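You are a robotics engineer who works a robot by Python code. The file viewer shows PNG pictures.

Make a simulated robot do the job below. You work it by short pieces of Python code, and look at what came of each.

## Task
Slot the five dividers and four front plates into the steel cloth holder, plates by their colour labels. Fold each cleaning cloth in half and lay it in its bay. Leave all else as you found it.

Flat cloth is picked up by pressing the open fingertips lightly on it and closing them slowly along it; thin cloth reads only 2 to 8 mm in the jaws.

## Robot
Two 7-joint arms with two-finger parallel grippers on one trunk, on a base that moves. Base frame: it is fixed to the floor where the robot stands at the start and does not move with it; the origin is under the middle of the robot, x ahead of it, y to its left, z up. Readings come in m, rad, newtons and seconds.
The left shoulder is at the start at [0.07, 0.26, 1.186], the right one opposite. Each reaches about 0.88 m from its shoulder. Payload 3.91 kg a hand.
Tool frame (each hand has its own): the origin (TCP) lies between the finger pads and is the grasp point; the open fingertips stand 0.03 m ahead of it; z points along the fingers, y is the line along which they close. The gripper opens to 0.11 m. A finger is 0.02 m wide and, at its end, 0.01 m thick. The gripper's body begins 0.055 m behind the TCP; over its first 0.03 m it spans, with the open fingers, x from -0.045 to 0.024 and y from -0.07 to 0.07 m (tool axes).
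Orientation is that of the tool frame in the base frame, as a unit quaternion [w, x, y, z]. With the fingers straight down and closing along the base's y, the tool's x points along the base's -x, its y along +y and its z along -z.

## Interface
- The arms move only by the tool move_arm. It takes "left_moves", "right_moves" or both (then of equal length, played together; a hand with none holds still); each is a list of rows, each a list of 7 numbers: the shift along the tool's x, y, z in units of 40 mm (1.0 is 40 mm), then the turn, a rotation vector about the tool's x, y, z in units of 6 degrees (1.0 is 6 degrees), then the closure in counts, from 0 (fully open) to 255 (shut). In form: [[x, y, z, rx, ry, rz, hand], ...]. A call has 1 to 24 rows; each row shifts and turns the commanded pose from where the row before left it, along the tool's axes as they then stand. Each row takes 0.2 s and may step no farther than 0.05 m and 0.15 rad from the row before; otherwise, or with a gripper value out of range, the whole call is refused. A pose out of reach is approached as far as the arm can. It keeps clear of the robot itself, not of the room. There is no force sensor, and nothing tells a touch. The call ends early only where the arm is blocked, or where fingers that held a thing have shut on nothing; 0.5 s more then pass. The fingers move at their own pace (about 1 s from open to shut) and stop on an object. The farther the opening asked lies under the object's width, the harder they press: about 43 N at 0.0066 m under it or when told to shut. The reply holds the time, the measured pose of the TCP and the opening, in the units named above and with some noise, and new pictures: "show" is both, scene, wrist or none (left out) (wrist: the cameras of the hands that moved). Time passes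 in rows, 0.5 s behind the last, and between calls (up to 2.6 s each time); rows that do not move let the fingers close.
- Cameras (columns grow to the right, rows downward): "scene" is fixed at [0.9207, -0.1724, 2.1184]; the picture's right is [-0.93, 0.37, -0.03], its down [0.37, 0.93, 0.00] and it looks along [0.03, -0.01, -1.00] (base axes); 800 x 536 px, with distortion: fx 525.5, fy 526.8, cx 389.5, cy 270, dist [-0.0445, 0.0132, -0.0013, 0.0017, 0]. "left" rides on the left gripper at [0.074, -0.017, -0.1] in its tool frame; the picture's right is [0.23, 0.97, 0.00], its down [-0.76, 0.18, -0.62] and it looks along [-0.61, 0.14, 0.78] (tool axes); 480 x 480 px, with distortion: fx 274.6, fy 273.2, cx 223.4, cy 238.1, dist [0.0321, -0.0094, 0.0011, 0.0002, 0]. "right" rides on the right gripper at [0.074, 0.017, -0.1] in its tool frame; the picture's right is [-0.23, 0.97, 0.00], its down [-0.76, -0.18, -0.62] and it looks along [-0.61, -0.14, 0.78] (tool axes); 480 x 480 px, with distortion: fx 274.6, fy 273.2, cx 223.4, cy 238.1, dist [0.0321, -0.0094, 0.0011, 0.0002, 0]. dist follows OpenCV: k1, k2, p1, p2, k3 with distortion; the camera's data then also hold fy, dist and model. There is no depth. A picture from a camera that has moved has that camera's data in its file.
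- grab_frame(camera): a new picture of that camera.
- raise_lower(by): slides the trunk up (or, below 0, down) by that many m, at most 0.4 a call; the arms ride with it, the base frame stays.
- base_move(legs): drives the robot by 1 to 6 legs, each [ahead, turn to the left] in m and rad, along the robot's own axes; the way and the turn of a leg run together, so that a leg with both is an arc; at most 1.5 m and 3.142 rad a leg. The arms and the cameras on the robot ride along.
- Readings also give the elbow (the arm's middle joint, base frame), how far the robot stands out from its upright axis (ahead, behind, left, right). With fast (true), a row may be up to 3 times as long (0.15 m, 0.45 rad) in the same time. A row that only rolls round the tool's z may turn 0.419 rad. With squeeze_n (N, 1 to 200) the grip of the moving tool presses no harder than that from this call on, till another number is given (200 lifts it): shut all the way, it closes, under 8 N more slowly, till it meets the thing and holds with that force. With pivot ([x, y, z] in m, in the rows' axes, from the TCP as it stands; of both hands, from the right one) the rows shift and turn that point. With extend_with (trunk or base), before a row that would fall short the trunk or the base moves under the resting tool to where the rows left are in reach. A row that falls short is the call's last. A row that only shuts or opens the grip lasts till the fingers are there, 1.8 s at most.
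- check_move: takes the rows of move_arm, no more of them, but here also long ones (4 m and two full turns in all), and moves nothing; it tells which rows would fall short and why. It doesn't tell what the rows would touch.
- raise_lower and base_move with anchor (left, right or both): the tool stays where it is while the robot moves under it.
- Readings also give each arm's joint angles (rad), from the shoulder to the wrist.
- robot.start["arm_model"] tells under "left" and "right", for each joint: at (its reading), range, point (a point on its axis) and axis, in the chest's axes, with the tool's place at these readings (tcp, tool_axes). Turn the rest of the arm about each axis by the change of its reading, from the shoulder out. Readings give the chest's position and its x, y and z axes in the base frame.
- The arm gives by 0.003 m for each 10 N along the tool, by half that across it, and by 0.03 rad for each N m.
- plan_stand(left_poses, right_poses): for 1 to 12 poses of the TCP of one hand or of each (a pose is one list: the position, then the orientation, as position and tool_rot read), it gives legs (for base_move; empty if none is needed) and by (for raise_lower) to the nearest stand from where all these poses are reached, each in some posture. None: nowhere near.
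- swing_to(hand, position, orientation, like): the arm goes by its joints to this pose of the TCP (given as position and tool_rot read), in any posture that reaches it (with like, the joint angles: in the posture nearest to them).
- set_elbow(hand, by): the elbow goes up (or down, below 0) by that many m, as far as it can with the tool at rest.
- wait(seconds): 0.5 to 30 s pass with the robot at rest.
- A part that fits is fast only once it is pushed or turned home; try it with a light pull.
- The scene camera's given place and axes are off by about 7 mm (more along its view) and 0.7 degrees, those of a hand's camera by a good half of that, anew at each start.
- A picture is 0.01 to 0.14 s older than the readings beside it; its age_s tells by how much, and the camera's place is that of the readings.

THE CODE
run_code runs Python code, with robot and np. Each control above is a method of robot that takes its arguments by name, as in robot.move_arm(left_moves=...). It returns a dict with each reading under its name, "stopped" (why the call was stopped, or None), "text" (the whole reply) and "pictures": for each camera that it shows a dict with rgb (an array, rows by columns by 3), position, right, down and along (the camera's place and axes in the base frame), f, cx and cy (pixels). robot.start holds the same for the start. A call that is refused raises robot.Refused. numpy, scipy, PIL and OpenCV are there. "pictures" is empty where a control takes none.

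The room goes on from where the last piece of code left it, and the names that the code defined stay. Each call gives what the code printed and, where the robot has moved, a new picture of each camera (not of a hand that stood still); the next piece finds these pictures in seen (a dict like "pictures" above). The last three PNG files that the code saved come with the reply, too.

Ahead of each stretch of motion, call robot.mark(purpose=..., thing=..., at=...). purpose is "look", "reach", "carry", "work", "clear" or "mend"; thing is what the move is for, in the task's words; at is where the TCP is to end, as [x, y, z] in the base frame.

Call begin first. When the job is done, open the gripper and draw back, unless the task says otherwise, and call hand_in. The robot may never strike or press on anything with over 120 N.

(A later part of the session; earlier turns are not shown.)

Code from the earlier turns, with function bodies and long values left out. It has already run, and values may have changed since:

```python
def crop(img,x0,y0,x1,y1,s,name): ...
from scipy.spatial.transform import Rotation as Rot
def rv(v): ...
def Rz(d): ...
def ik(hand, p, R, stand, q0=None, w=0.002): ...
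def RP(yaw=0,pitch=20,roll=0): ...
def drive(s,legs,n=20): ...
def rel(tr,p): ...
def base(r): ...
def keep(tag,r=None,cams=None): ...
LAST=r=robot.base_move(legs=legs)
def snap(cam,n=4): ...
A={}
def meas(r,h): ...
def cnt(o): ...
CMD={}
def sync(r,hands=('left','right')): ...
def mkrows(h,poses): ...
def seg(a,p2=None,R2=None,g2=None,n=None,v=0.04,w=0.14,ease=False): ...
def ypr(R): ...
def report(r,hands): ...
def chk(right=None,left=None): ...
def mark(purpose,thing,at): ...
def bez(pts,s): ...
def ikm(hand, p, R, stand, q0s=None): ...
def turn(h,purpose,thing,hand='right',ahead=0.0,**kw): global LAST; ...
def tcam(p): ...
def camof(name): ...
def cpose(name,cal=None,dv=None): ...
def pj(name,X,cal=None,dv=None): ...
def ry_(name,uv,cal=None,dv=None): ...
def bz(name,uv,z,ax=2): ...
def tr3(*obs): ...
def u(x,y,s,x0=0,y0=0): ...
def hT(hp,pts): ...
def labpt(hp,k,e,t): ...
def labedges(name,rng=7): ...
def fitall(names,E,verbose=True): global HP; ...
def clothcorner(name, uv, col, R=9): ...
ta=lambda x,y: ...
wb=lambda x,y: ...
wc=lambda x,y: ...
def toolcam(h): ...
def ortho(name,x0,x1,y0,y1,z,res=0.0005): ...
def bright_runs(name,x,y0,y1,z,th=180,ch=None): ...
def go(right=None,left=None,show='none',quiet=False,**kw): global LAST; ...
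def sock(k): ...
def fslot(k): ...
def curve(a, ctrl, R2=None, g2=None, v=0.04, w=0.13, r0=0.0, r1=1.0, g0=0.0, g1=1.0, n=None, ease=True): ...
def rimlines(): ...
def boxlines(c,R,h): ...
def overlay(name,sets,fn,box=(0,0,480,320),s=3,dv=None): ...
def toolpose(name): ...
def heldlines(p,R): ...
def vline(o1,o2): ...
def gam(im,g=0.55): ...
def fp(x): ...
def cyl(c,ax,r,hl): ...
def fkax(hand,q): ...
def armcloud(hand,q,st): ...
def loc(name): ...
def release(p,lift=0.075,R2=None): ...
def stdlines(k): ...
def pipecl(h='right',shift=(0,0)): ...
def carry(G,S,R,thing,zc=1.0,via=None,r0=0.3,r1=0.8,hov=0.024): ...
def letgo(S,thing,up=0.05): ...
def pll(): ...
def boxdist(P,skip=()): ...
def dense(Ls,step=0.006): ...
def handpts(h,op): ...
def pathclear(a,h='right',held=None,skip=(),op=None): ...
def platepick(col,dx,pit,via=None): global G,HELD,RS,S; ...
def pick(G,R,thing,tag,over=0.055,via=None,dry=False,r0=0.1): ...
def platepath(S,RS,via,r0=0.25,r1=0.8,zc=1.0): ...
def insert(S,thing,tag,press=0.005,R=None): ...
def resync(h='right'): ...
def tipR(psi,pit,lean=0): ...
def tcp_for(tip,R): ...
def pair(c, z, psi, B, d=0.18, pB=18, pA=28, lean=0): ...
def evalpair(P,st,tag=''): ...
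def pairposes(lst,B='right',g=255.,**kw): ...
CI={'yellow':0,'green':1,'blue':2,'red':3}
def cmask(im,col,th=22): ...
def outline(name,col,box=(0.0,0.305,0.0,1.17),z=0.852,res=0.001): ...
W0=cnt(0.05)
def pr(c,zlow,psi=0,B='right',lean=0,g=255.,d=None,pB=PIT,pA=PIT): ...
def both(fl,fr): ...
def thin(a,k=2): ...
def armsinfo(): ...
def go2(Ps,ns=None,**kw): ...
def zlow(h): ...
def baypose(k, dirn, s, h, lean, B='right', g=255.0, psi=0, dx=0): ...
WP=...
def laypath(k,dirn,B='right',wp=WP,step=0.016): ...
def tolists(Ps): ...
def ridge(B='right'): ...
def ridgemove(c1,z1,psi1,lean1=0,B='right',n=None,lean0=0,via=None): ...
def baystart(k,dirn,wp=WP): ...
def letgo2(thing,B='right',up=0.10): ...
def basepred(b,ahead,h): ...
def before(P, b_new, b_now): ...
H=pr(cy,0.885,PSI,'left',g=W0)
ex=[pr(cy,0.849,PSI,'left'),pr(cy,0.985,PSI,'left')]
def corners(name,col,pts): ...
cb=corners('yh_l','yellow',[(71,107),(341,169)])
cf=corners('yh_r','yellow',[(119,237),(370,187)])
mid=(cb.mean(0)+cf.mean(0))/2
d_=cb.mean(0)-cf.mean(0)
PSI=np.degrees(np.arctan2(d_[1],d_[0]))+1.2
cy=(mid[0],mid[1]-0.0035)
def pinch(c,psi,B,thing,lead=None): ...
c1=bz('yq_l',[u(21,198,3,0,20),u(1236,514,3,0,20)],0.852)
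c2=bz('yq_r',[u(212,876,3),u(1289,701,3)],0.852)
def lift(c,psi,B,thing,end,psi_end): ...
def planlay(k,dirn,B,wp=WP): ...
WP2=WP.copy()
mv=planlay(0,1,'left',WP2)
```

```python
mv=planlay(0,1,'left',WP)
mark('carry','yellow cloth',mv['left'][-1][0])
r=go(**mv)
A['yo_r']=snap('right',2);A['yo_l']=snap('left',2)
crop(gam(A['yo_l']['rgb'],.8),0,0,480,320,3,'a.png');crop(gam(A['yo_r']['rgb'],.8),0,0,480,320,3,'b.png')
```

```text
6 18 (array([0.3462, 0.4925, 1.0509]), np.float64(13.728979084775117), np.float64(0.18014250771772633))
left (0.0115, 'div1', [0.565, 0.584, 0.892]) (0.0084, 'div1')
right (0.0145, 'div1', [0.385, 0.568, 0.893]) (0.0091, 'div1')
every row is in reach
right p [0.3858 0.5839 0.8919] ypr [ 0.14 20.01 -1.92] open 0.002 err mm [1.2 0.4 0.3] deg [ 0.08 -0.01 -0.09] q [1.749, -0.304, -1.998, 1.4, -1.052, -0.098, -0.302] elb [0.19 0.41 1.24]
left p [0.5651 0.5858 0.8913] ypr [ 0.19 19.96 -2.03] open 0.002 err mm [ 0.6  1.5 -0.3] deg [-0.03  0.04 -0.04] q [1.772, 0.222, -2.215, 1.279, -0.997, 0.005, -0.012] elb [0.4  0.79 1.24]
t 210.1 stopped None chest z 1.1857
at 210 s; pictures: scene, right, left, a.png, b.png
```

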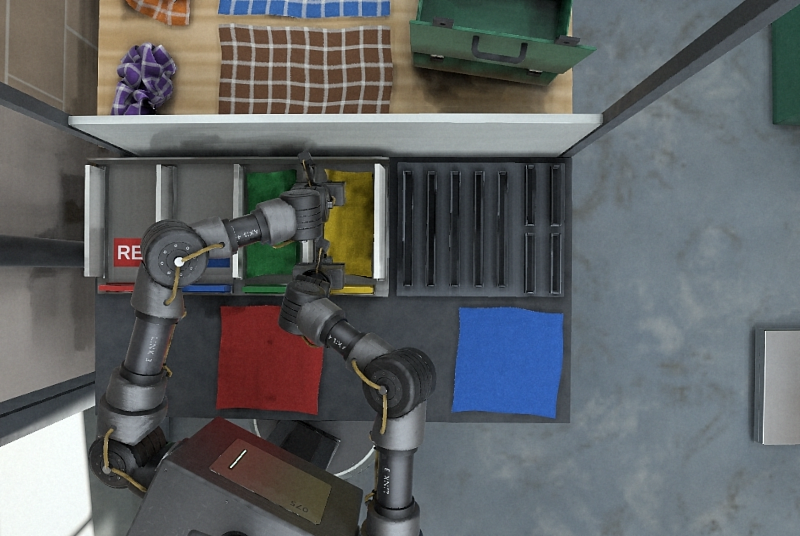

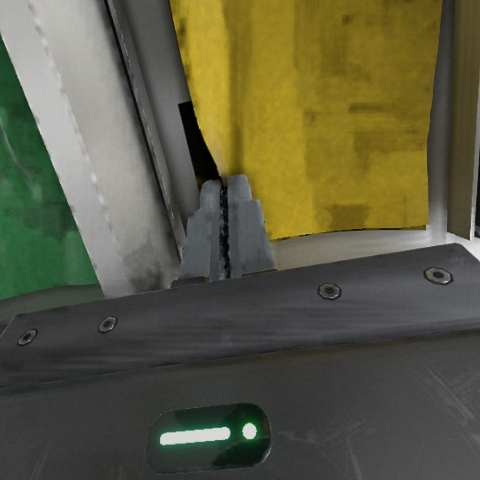

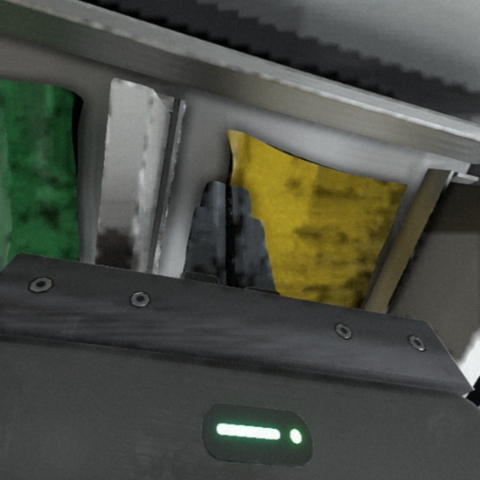

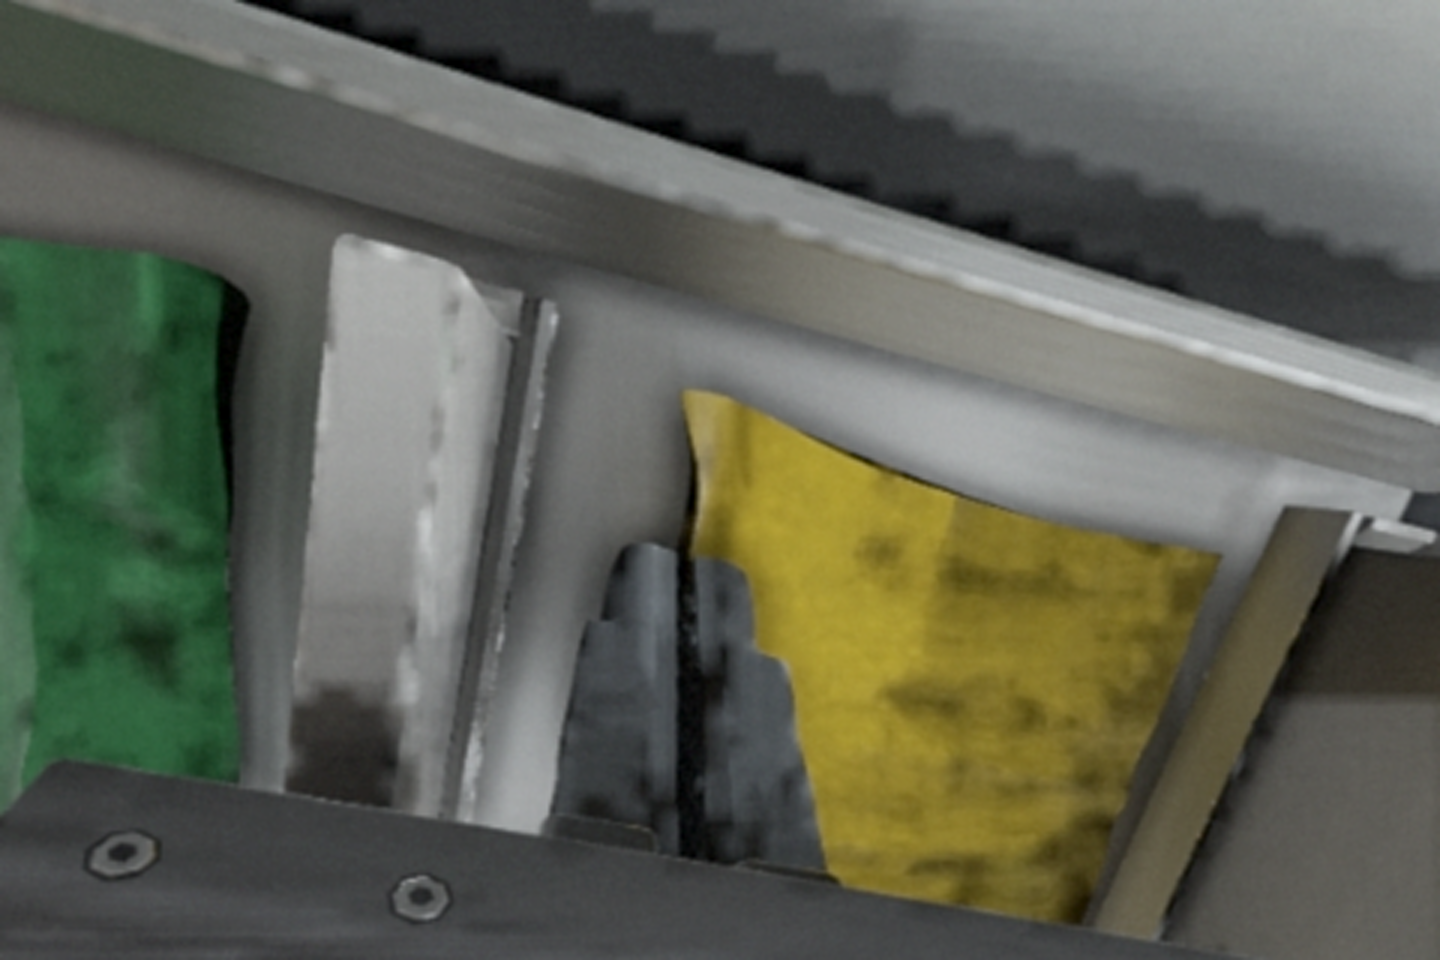

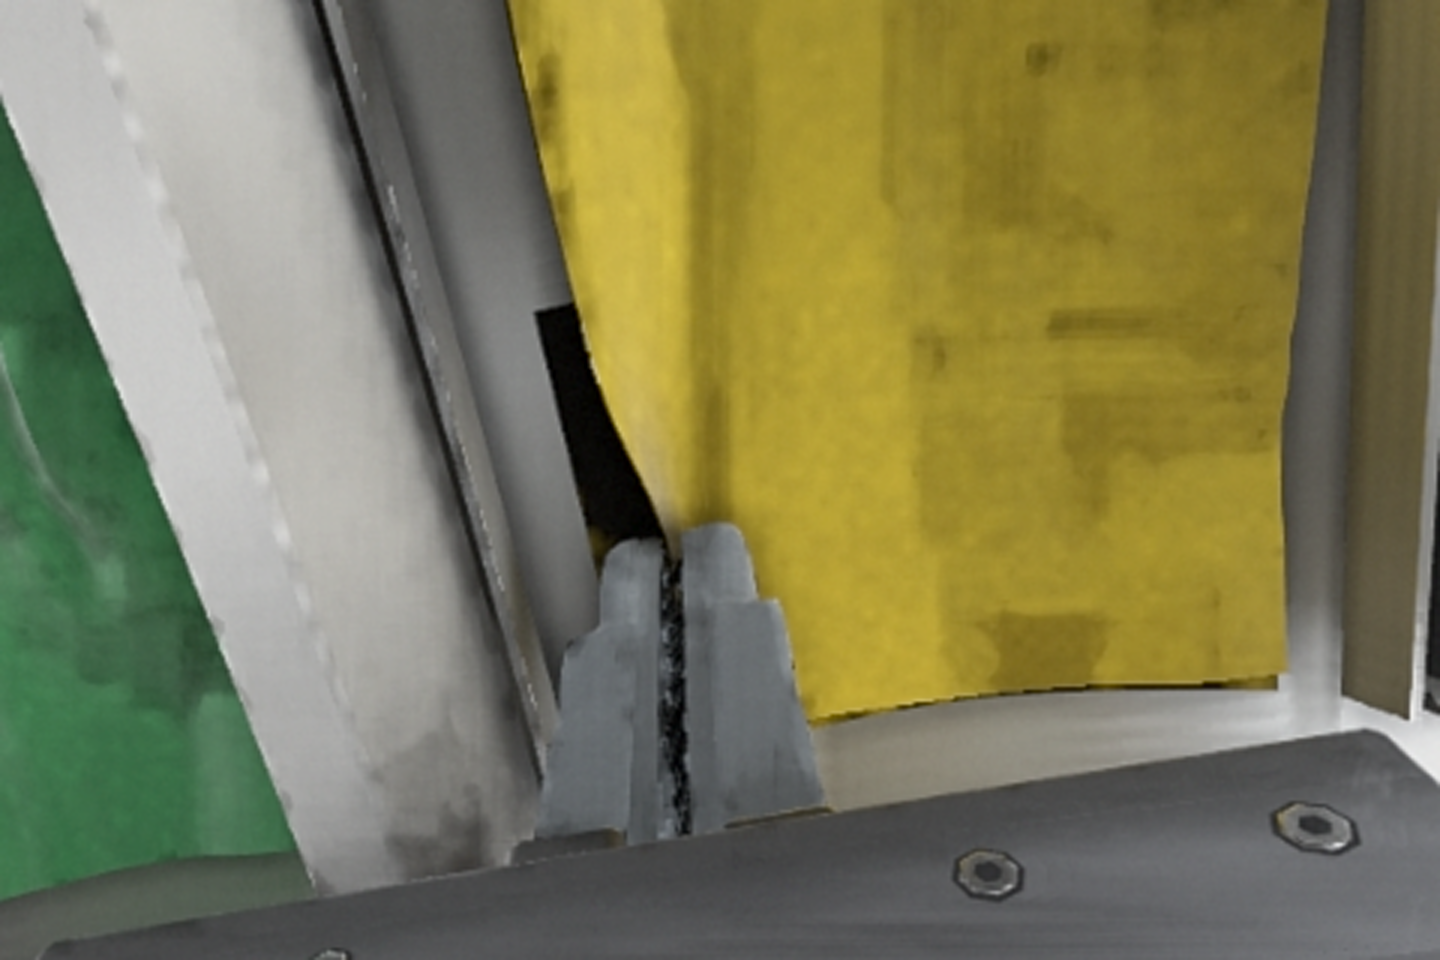

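```python
r=letgo2('yellow cloth','left')
A['yr_r']=snap('right',2);A['yr_l']=snap('left',2)
b0=base(LAST);cbl=(0.157,0.150)
for h in(-46,-52):
    for z in(0.85,1.05): evalpair({h:v[:2] for h,v in pr(cbl,z,-92.8,'right').items()},(b0[0],b0[1],h,b0[3]),'blue h%d %.2f'%(h,z))
for h in(27,31,35):
    print(h)
    for w in(WP[0],WP[4],WP[-1]): evalpair({h:v[:2] for h,v in baypose(2,-1,*w,B='right').items()},(b0[0],b0[1],h,b0[3]),'  s%.2f'%w[0])
crop(gam(A['yr_l']['rgb'],.8),0,0,480,320,2,'a.png');crop(gam(A['yr_r']['rgb'],.8),0,0,480,320,2,'b.png')
```

```text
right p [0.386  0.5843 0.9912] ypr [ 0.14 20.01 -1.92] open 0.018 err mm [ 1.5  0.8 -0.4] deg [ 0.08 -0.01 -0.09] q [1.925, -0.267, -1.859, 1.442, -1.162, 0.042, -0.29] elb [0.17 0.4  1.3 ]
left p [0.5656 0.5859 0.9909] ypr [ 0.19 19.96 -2.03] open 0.018 err mm [ 1.   1.7 -0.7] deg [-0.03  0.04 -0.04] q [1.937, 0.239, -2.152, 1.314, -1.129, 0.119, -0.033] elb [0.39 0.8  1.3 ]
t 212.4 stopped None chest z 1.1856
blue h-46 0.85 r [1.75, 0.2, -2.21, 1.27, -1.15, 0.01, 0.33] e0.000 m0.31 l [1.64, -0.11, -1.88, 1.45, -1.01, -0.13, -0.82] e0.000 m0.29 arms 0.017 chest 0.053 maxY 0.74 pipe 0.487
blue h-46 1.05 r [2.16, 0.15, -2.32, 1.31, -1.22, 0.39, 0.29] e0.000 m0.24 l [2.13, -0.11, -1.9, 1.51, -0.96, 0.31, -0.65] e0.000 m0.30 arms 0.012 chest 0.026 maxY 0.76 pipe 0.475
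blue h-52 0.85 r [1.71, 0.03, -2.2, 1.09, -1.15, 0.07, 0.23] e0.000 m0.31 l [1.69, 0.0, -1.95, 1.59, -0.97, -0.16, -0.7] e0.000 m0.41 arms 0.013 chest 0.061 maxY 0.72 pipe 0.506
blue h-52 1.05 r [2.11, -0.01, -2.31, 1.12, -1.22, 0.46, 0.2] e0.000 m0.25 l [2.16, 0.01, -1.95, 1.65, -0.94, 0.27, -0.55] e0.000 m0.41 arms 0.011 chest 0.035 maxY 0.74 pipe 0.488
27
  s-0.04 r [1.94, -0.14, -2.27, 0.73, -0.9, 0.48, 0.05] e0.000 m0.23 l [2.19, -0.08, -2.14, 1.55, -1.1, 0.18, -0.5] e0.000 m0.32 arms 0.011 chest 0.026 maxY 1.14 pipe 0.157
  s0.03 r [1.79, 0.09, -2.05, 1.04, -1.0, 0.09, -0.03] e0.000 m0.47 l [1.95, -0.18, -2.07, 1.52, -1.13, -0.01, -0.38] e0.000 m0.22 arms 0.019 chest 0.032 maxY 1.12 pipe 0.199
  s0.12 r [1.72, 0.19, -2.12, 1.19, -1.07, -0.02, -0.06] e0.000 m0.39 l [1.69, -0.23, -1.91, 1.41, -1.13, -0.17, -0.39] e0.000 m0.17 arms 0.021 chest 0.042 maxY 1.10 pipe 0.199
31
  s-0.04 r [1.95, 0.01, -2.14, 0.88, -1.0, 0.33, 0.03] e0.000 m0.38 l [2.16, -0.16, -2.1, 1.46, -1.11, 0.2, -0.57] e0.000 m0.24 arms 0.015 chest 0.021 maxY 1.13 pipe 0.157
  s0.03 r [1.81, 0.21, -2.06, 1.17, -1.0, 0.04, 0.03] e0.000 m0.46 l [1.91, -0.25, -2.01, 1.42, -1.16, -0.02, -0.47] e0.000 m0.15 arms 0.016 chest 0.030 maxY 1.11 pipe 0.213
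  s0.12 r [1.74, 0.31, -2.13, 1.31, -1.08, -0.06, -0.0] e0.000 m0.39 l [1.64, -0.31, -1.84, 1.3, -1.17, -0.18, -0.5] e0.000 m0.10 arms 0.018 chest 0.036 maxY 1.09 pipe 0.219
35
  s-0.04 r [1.97, 0.14, -2.11, 1.02, -1.03, 0.24, 0.07] e0.000 m0.44 l [2.13, -0.23, -2.05, 1.35, -1.14, 0.2, -0.65] e0.000 m0.17 arms 0.015 chest 0.017 maxY 1.12 pipe 0.157
  s0.03 r [1.83, 0.33, -2.07, 1.29, -1.01, -0.01, 0.08] e0.000 m0.45 l [1.87, -0.32, -1.95, 1.31, -1.2, -0.03, -0.57] e0.000 m0.08 arms 0.014 chest 0.026 maxY 1.11 pipe 0.220
  s0.12 r [1.76, 0.42, -2.14, 1.41, -1.09, -0.1, 0.04] e0.000 m0.38 l [1.59, -0.38, -1.77, 1.18, -1.21, -0.21, -0.62] e0.000 m0.02 arms 0.016 chest 0.028 maxY 1.08 pipe 0.242
at 212 s; pictures: scene, right, left, a.png, b.png
```

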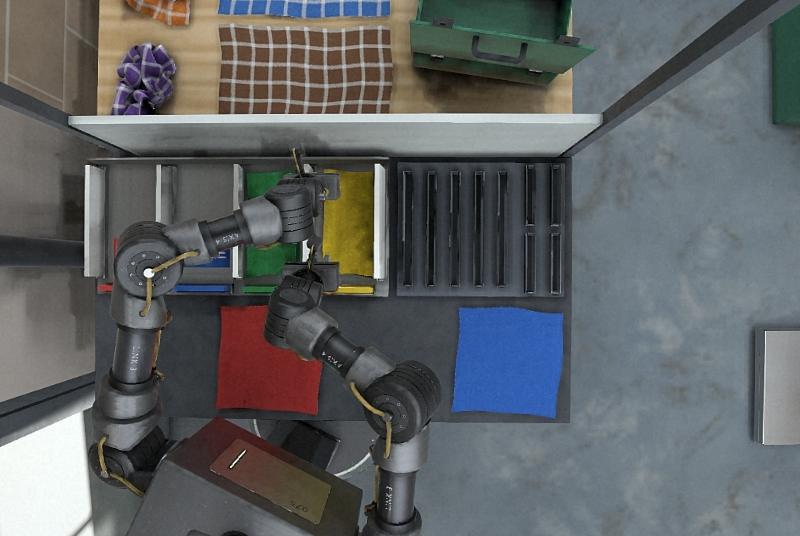

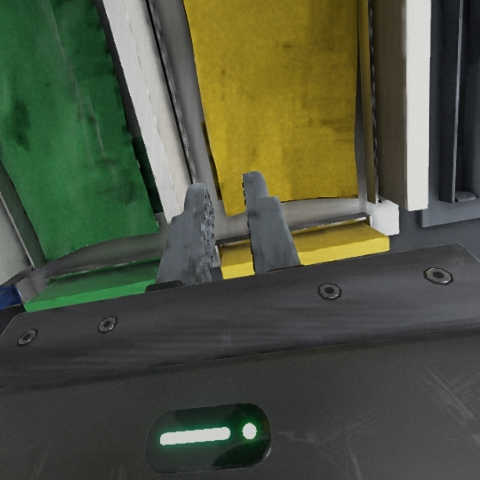

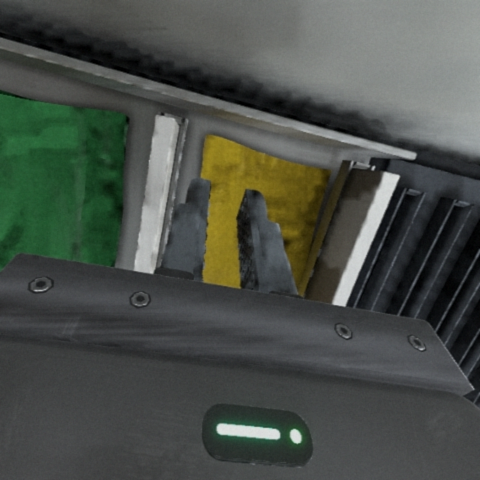

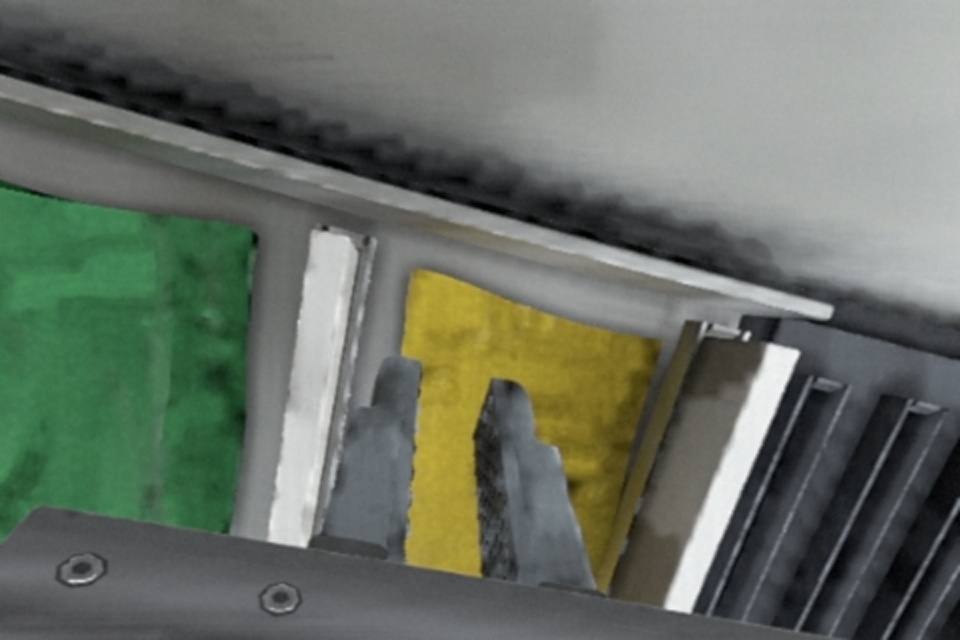

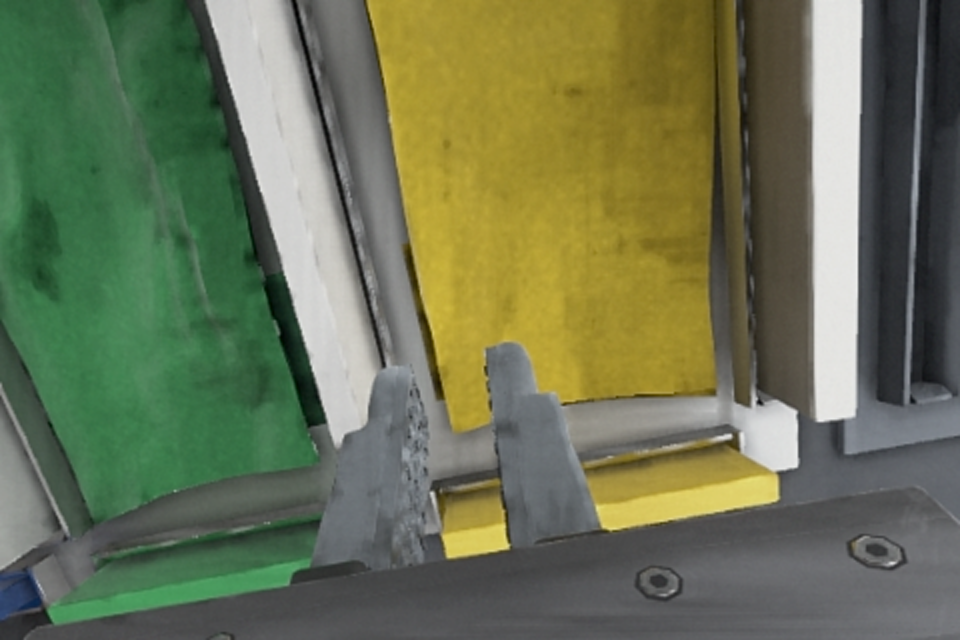

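```python
r=turn(-46,'reach','blue cloth')
def pairmove(Q,sign,bulge=0.03,n=None,zlift=0.0,g=W0,cvia=None):
    # both hands to Q, circling round each other in the given sense
    l0,r0=CMD['left'][0],CMD['right'][0];l1,r1=Q['left'][0],Q['right'][0]
    c0,c1=(l0+r0)/2,(l1+r1)/2;d0,d1=l0-r0,l1-r1;a0,a1=np.arctan2(d0[1],d0[0]),np.arctan2(d1[1],d1[0]);da=(a1-a0+np.pi)%(2*np.pi)-np.pi
    if sign and np.sign(da)!=sign: da+=sign*2*np.pi
    for n in range(n or 5,40):
        mv={'left':[],'right':[]}
        for i in range(1,n+1):
            t=i/n;t=0.5*t+0.5*t*t*(3-2*t);c=bez([c0]+(cvia or [])+[c1],t);c[2]=c0[2]+(c1[2]-c0[2])*t**3+zlift*np.sin(np.pi*t)
            L_=np.linalg.norm(d0[:2])*(1-t)+np.linalg.norm(d1[:2])*t+bulge*np.sin(np.pi*t);a=a0+da*t;d=np.array([L_*np.cos(a),L_*np.sin(a),d0[2]*(1-t)+d1[2]*t])
            for h,s_ in(('left',1),('right',-1)):
                R=CMD[h][1];mv[h].append([c+s_*d/2,R@rv(t*Rot.from_matrix(R.T@Q[h][1]).as_rotvec()),CMD[h][2]+(g-CMD[h][2])*min(1,t*1.5)])
        rw=np.array(mkrows('left',mv['left'])+mkrows('right',mv['right']))
        if np.linalg.norm(rw[:,:3],axis=1).max()*0.04<0.047 and np.linalg.norm(rw[:,3:6],axis=1).max()*np.radians(6)<0.145: return mv
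Q=pr(cbl,0.945,-92.8,'right',g=W0)
mv=pairmove(Q,1,bulge=0.03,zlift=0.01)
print(len(mv['left']),pathclear(mv['right']),pathclear(mv['left'],'left'))
ex=[pr(cbl,0.849,-92.8),pr(cbl,0.985,-92.8)]
t=robot.check_move(**{h+'_moves':mkrows(h,mv[h]+[e[h] for e in ex]) for h in mv})['text'];print(t)
if 'every row' in t:
    mark('reach','blue cloth',Q['right'][0]);r=go(**mv)
    A['bh_r']=snap('right',2);A['bh_l']=snap('left',2)
```

```text
base [ -0.1382   0.6967 -45.549    1.1857] None []
left p [0.4863 0.3539 0.991 ] ypr [-19.52  19.87  -1.94] open 0.018 err mm [0. 0. 0.] deg [0. 0. 0.] q [1.936, 0.237, -2.152, 1.311, -1.129, 0.12, -0.033] elb [0.39 0.62 1.3 ]
right p [0.3166 0.4136 0.9909] ypr [-19.62  20.03  -1.86] open 0.018 err mm [0. 0. 0.] deg [0. 0. 0.] q [1.923, -0.267, -1.859, 1.442, -1.162, 0.042, -0.29] elb [0.05 0.31 1.3 ]
t 214.3 stopped None chest z 1.1857
12 (0.0554, 'div0', [0.311, 0.407, 0.991]) (0.0864, 'board', [0.484, 0.353, 0.992])
every row is in reach
right p [0.1523 0.0652 0.9774] ypr [-92.89  19.82  -0.04] open 0.05 err mm [-0.5 -0.2  0.8] deg [ 0.18  0.03 -0.09] q [1.897, 0.243, -2.108, 1.321, -1.312, 0.087, 0.297] elb [-0.07  0.16  1.29]
left p [0.1616 0.245  0.977 ] ypr [-92.64  20.14   0.11] open 0.05 err mm [-0.1 -0.1  0.4] deg [-0.14 -0.1   0.16] q [1.95, -0.141, -1.995, 1.541, -0.878, 0.113, -0.642] elb [0.28 0.52 1.31]
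t 217.1 stopped None chest z 1.1856
at 217 s; pictures: scene, right, left
```

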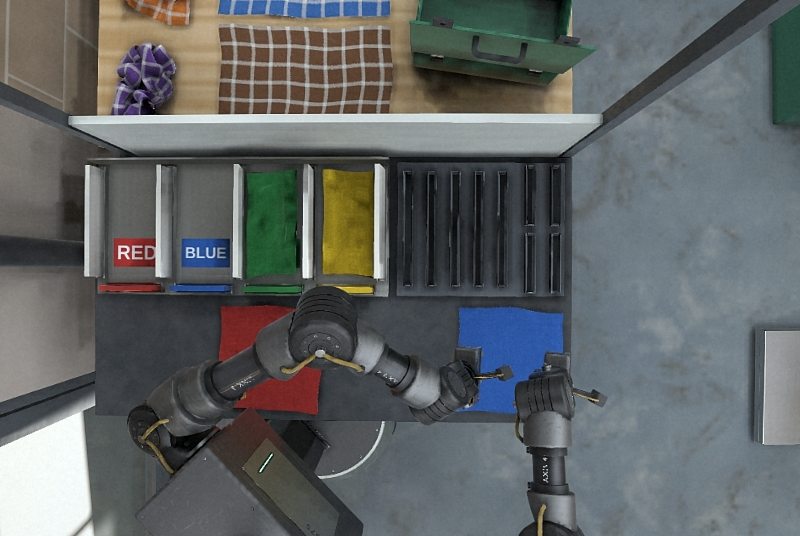

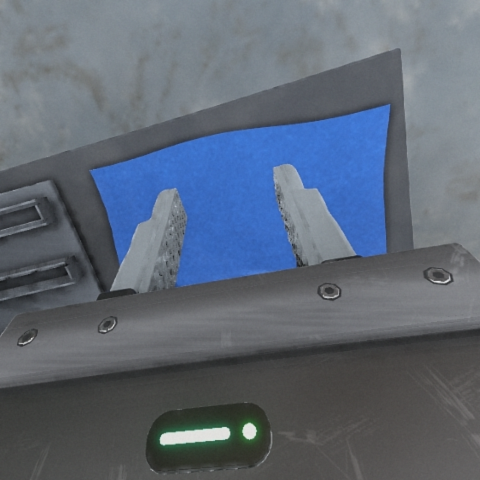

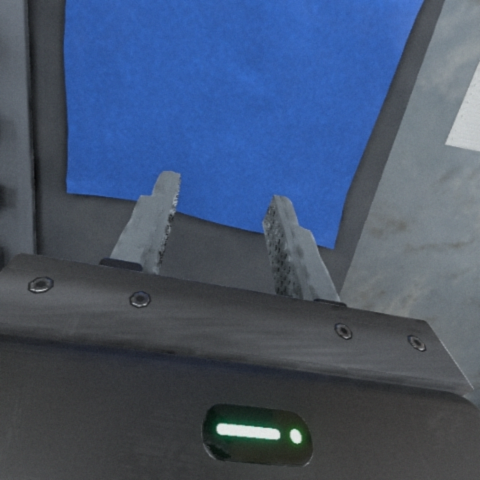

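```python
cb=corners('bh_r','blue',[(90,170),(390,104)]);cf=corners('bh_l','blue',[(66,192),(335,249)]);print(cb,cf)
mid=(cb.mean(0)+cf.mean(0))/2;d_=cb.mean(0)-cf.mean(0);PSI=np.degrees(np.arctan2(d_[1],d_[0]))-0.4;cbl=(mid[0]+0.0035,mid[1]);print(cbl,PSI)
pinch(cbl,PSI,'right','blue cloth')
A['bq_r']=snap('right',2);A['bq_l']=snap('left',2)
crop(gam(A['bq_r']['rgb'],.9),0,20,480,320,3,'a.png');crop(gam(A['bq_l']['rgb'],.9),0,0,480,320,3,'b.png')
```

```text
[[0.2741 0.018  0.852 ]
 [0.0218 0.0323 0.852 ]] [[0.2836 0.267  0.852 ]
 [0.0329 0.281  0.852 ]]
(np.float64(0.1566098869046334), np.float64(0.14958956826103367)) -92.75825674821293
right p [0.1525 0.0657 0.8826] ypr [-92.88  20.04   0.01] open 0.05 err mm [-0.1  0.7  2.5] deg [-0.04 -0.01 -0.12] q [1.733, 0.223, -2.166, 1.272, -1.187, -0.021, 0.318] elb [-0.06  0.16  1.23]
left p [0.1617 0.2448 0.8829] ypr [-92.52  20.36   0.14] open 0.05 err mm [0.5 0.1 2.8] deg [-0.37 -0.12  0.24] q [1.777, -0.18, -2.11, 1.484, -0.782, -0.024, -0.686] elb [0.28 0.5  1.25]
t 218.7 stopped None chest z 1.1862
0.8513 0.851
right p [0.1527 0.0661 0.8825] ypr [-92.52  20.25   0.11] open 0.002 err mm [0.2 1.1 2.4] deg [-0.25 -0.1   0.24] q [1.735, 0.225, -2.164, 1.278, -1.187, -0.026, 0.318] elb [-0.06  0.16  1.23]
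left p [0.1616 0.2448 0.8829] ypr [-92.78  20.4   -0.05] open 0.002 err mm [0.5 0.1 2.8] deg [-0.4   0.06 -0.02] q [1.777, -0.176, -2.108, 1.485, -0.78, -0.024, -0.691] elb [0.29 0.51 1.25]
t 222.6 stopped None chest z 1.186
at 223 s; pictures: scene, right, left, a.png, b.png
```

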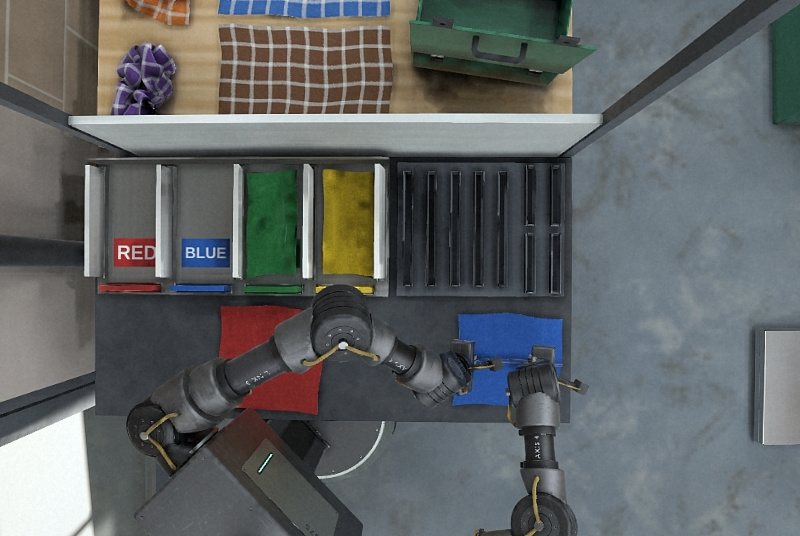

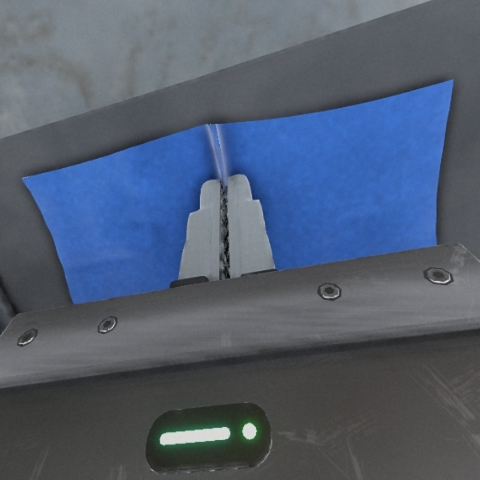

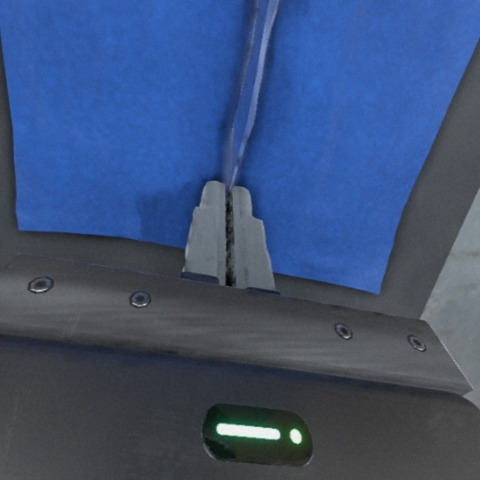

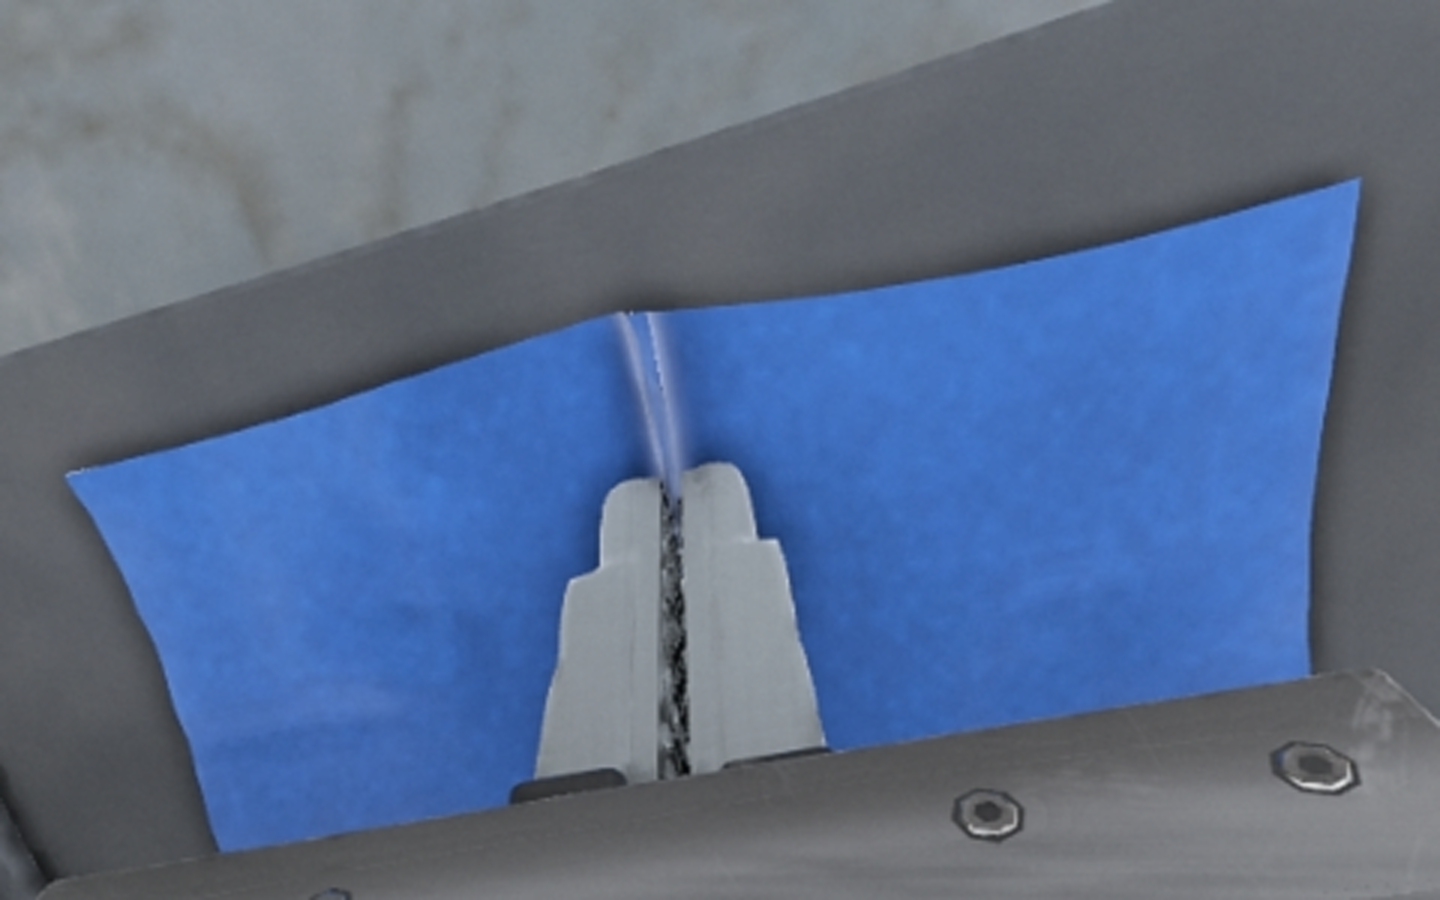

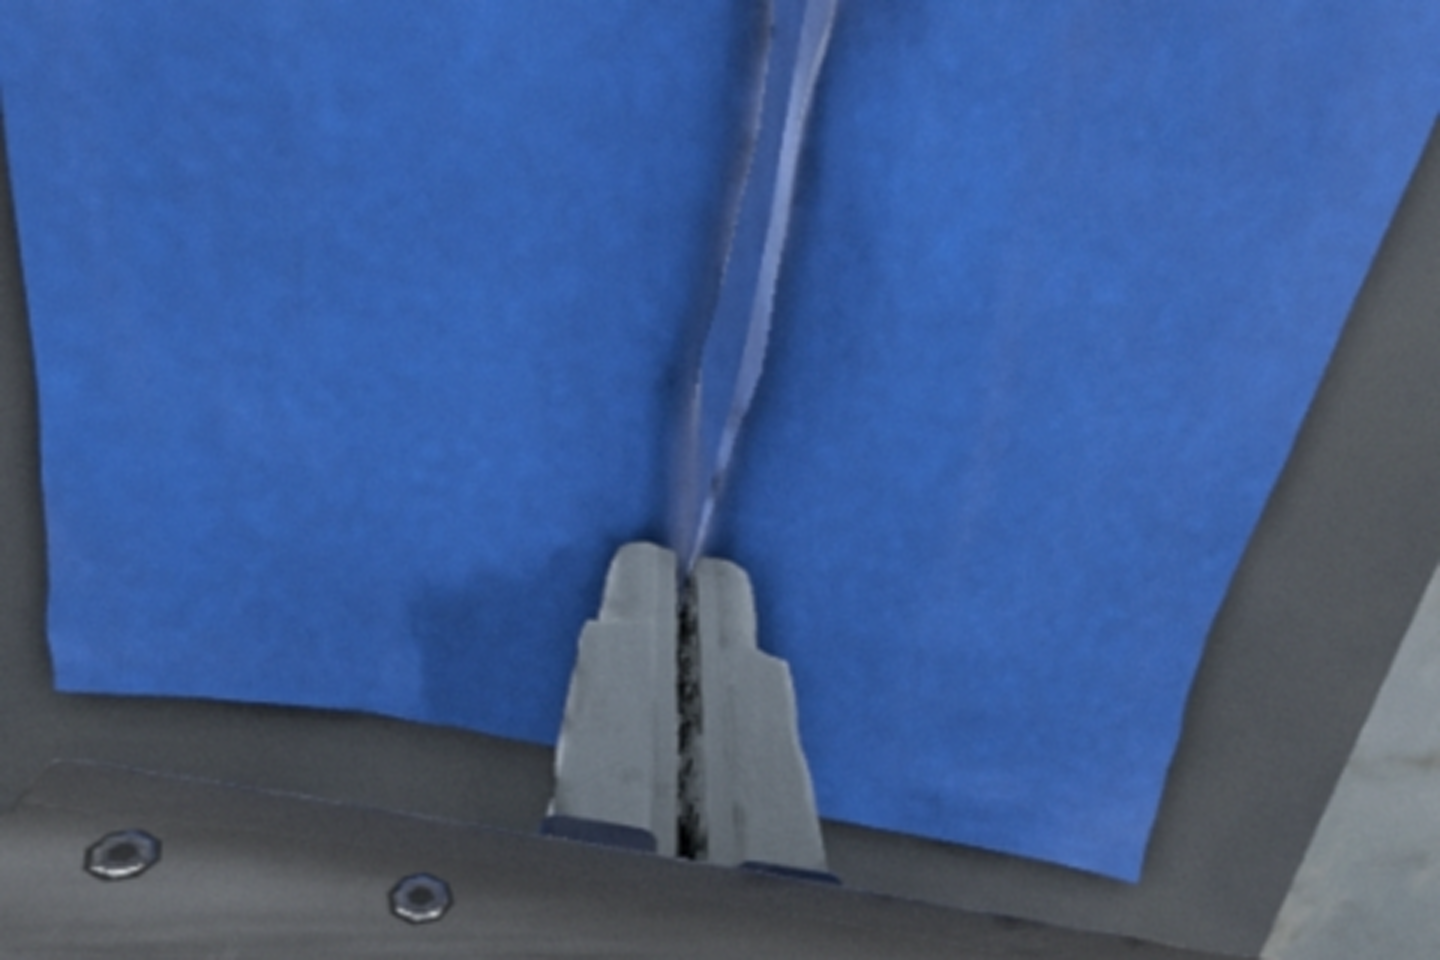

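```python
c1=bz('bq_r',[u(66,475,3,0,20),u(1361,178,3,0,20)],0.852);c2=bz('bq_l',[u(55,690,3),u(1139,883,3)],0.852);vv=Rz(PSI)[:,1]
print((c1-[*cbl,0])@vv,(c2-[*cbl,0])@vv)
lift(cbl,PSI,'right','blue cloth',(0.175,0.20),-85)
r=turn(29,'carry','blue cloth')
mv=planlay(2,-1,'right',WP)
```

```text
[ 0.1103 -0.1101] [ 0.1047 -0.1152]
right p [0.1824 0.1162 1.0825] ypr [-85.05  20.01   0.16] open 0.002 err mm [-0.   0.7  0.9] deg [ 0.01 -0.16 -0.05] q [2.142, 0.131, -2.168, 1.377, -1.29, 0.316, 0.269] elb [-0.06  0.21  1.38]
left p [0.1673 0.295  1.0812] ypr [-85.11  20.06  -0.18] open 0.002 err mm [ 0.6  0.1 -0.4] deg [-0.07  0.17 -0.11] q [2.164, -0.019, -1.864, 1.738, -0.998, 0.218, -0.419] elb [0.29 0.58 1.39]
t 225.6 stopped None chest z 1.185
base [-0.1372  0.6969 31.1087  1.185 ] None []
left p [0.3242 0.9006 1.0811] ypr [-8.05 20.07 -0.05] open 0.002 err mm [0. 0. 0.] deg [0. 0. 0.] q [2.164, -0.023, -1.862, 1.74, -1.002, 0.216, -0.408] elb [0.08 1.09 1.39]
right p [0.5022 0.8745 1.082 ] ypr [-8.02 20.28 -0.18] open 0.002 err mm [0. 0. 0.] deg [0. 0. 0.] q [2.14, 0.129, -2.171, 1.377, -1.292, 0.312, 0.262] elb [0.35 0.66 1.37]
t 229.6 stopped None chest z 1.185
5 18 (array([0.4185, 0.8868, 1.05  ]), np.float64(-8.356304789989052), np.float64(0.1800475862899964))
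left (0.0145, 'div2', [0.383, 0.855, 0.893]) (0.0083, 'div2')
right (0.0115, 'div2', [0.564, 0.84, 0.892]) (0.009, 'div2')
every row is in reach
at 230 s; pictures: scene, right, left
```

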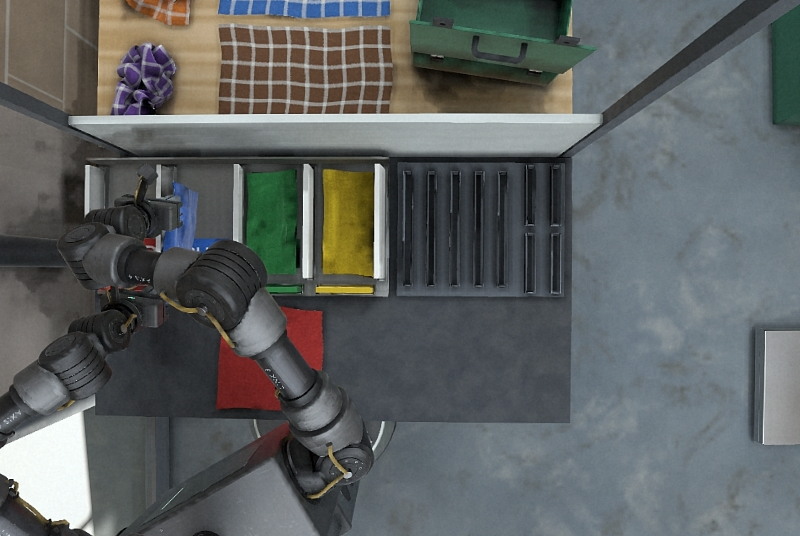

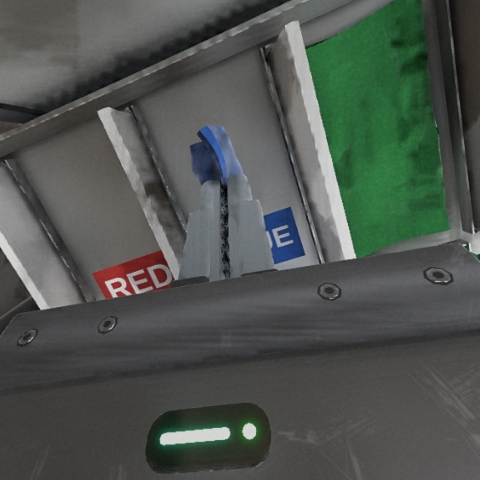

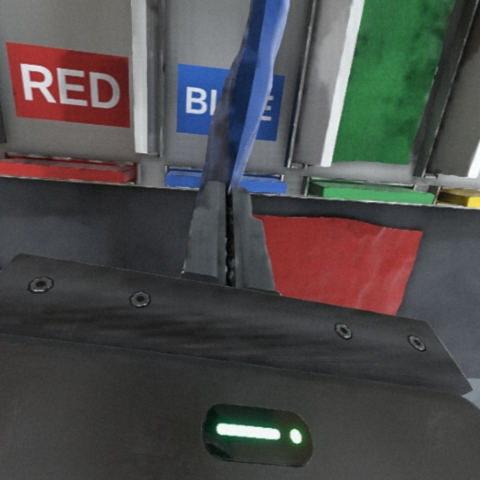

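```python
mark('carry','blue cloth',mv['right'][-1][0])
r=go(**mv)
A['bo_r']=snap('right',2);A['bo_l']=snap('left',2)
crop(gam(A['bo_r']['rgb'],.75),0,0,480,320,3,'a.png');crop(gam(A['bo_l']['rgb'],.75),0,0,480,320,3,'b.png')
```

```text
right p [0.5635 0.8399 0.8916] ypr [ 0.04 19.89  2.26] open 0.002 err mm [-0.1 -0.3  0. ] deg [ 0.26  0.11 -0.19] q [1.763, 0.3, -2.171, 1.319, -1.049, -0.042, 0.021] elb [0.41 0.62 1.24]
left p [0.384  0.8389 0.8921] ypr [ 0.16 20.02  2.01] open 0.002 err mm [ 0.4 -0.5  0.5] deg [ 0.01 -0.02 -0.07] q [1.73, -0.337, -1.976, 1.33, -1.047, -0.08, -0.417] elb [0.16 1.   1.23]
t 235.4 stopped None chest z 1.185
at 236 s; pictures: scene, right, left, a.png, b.png
```

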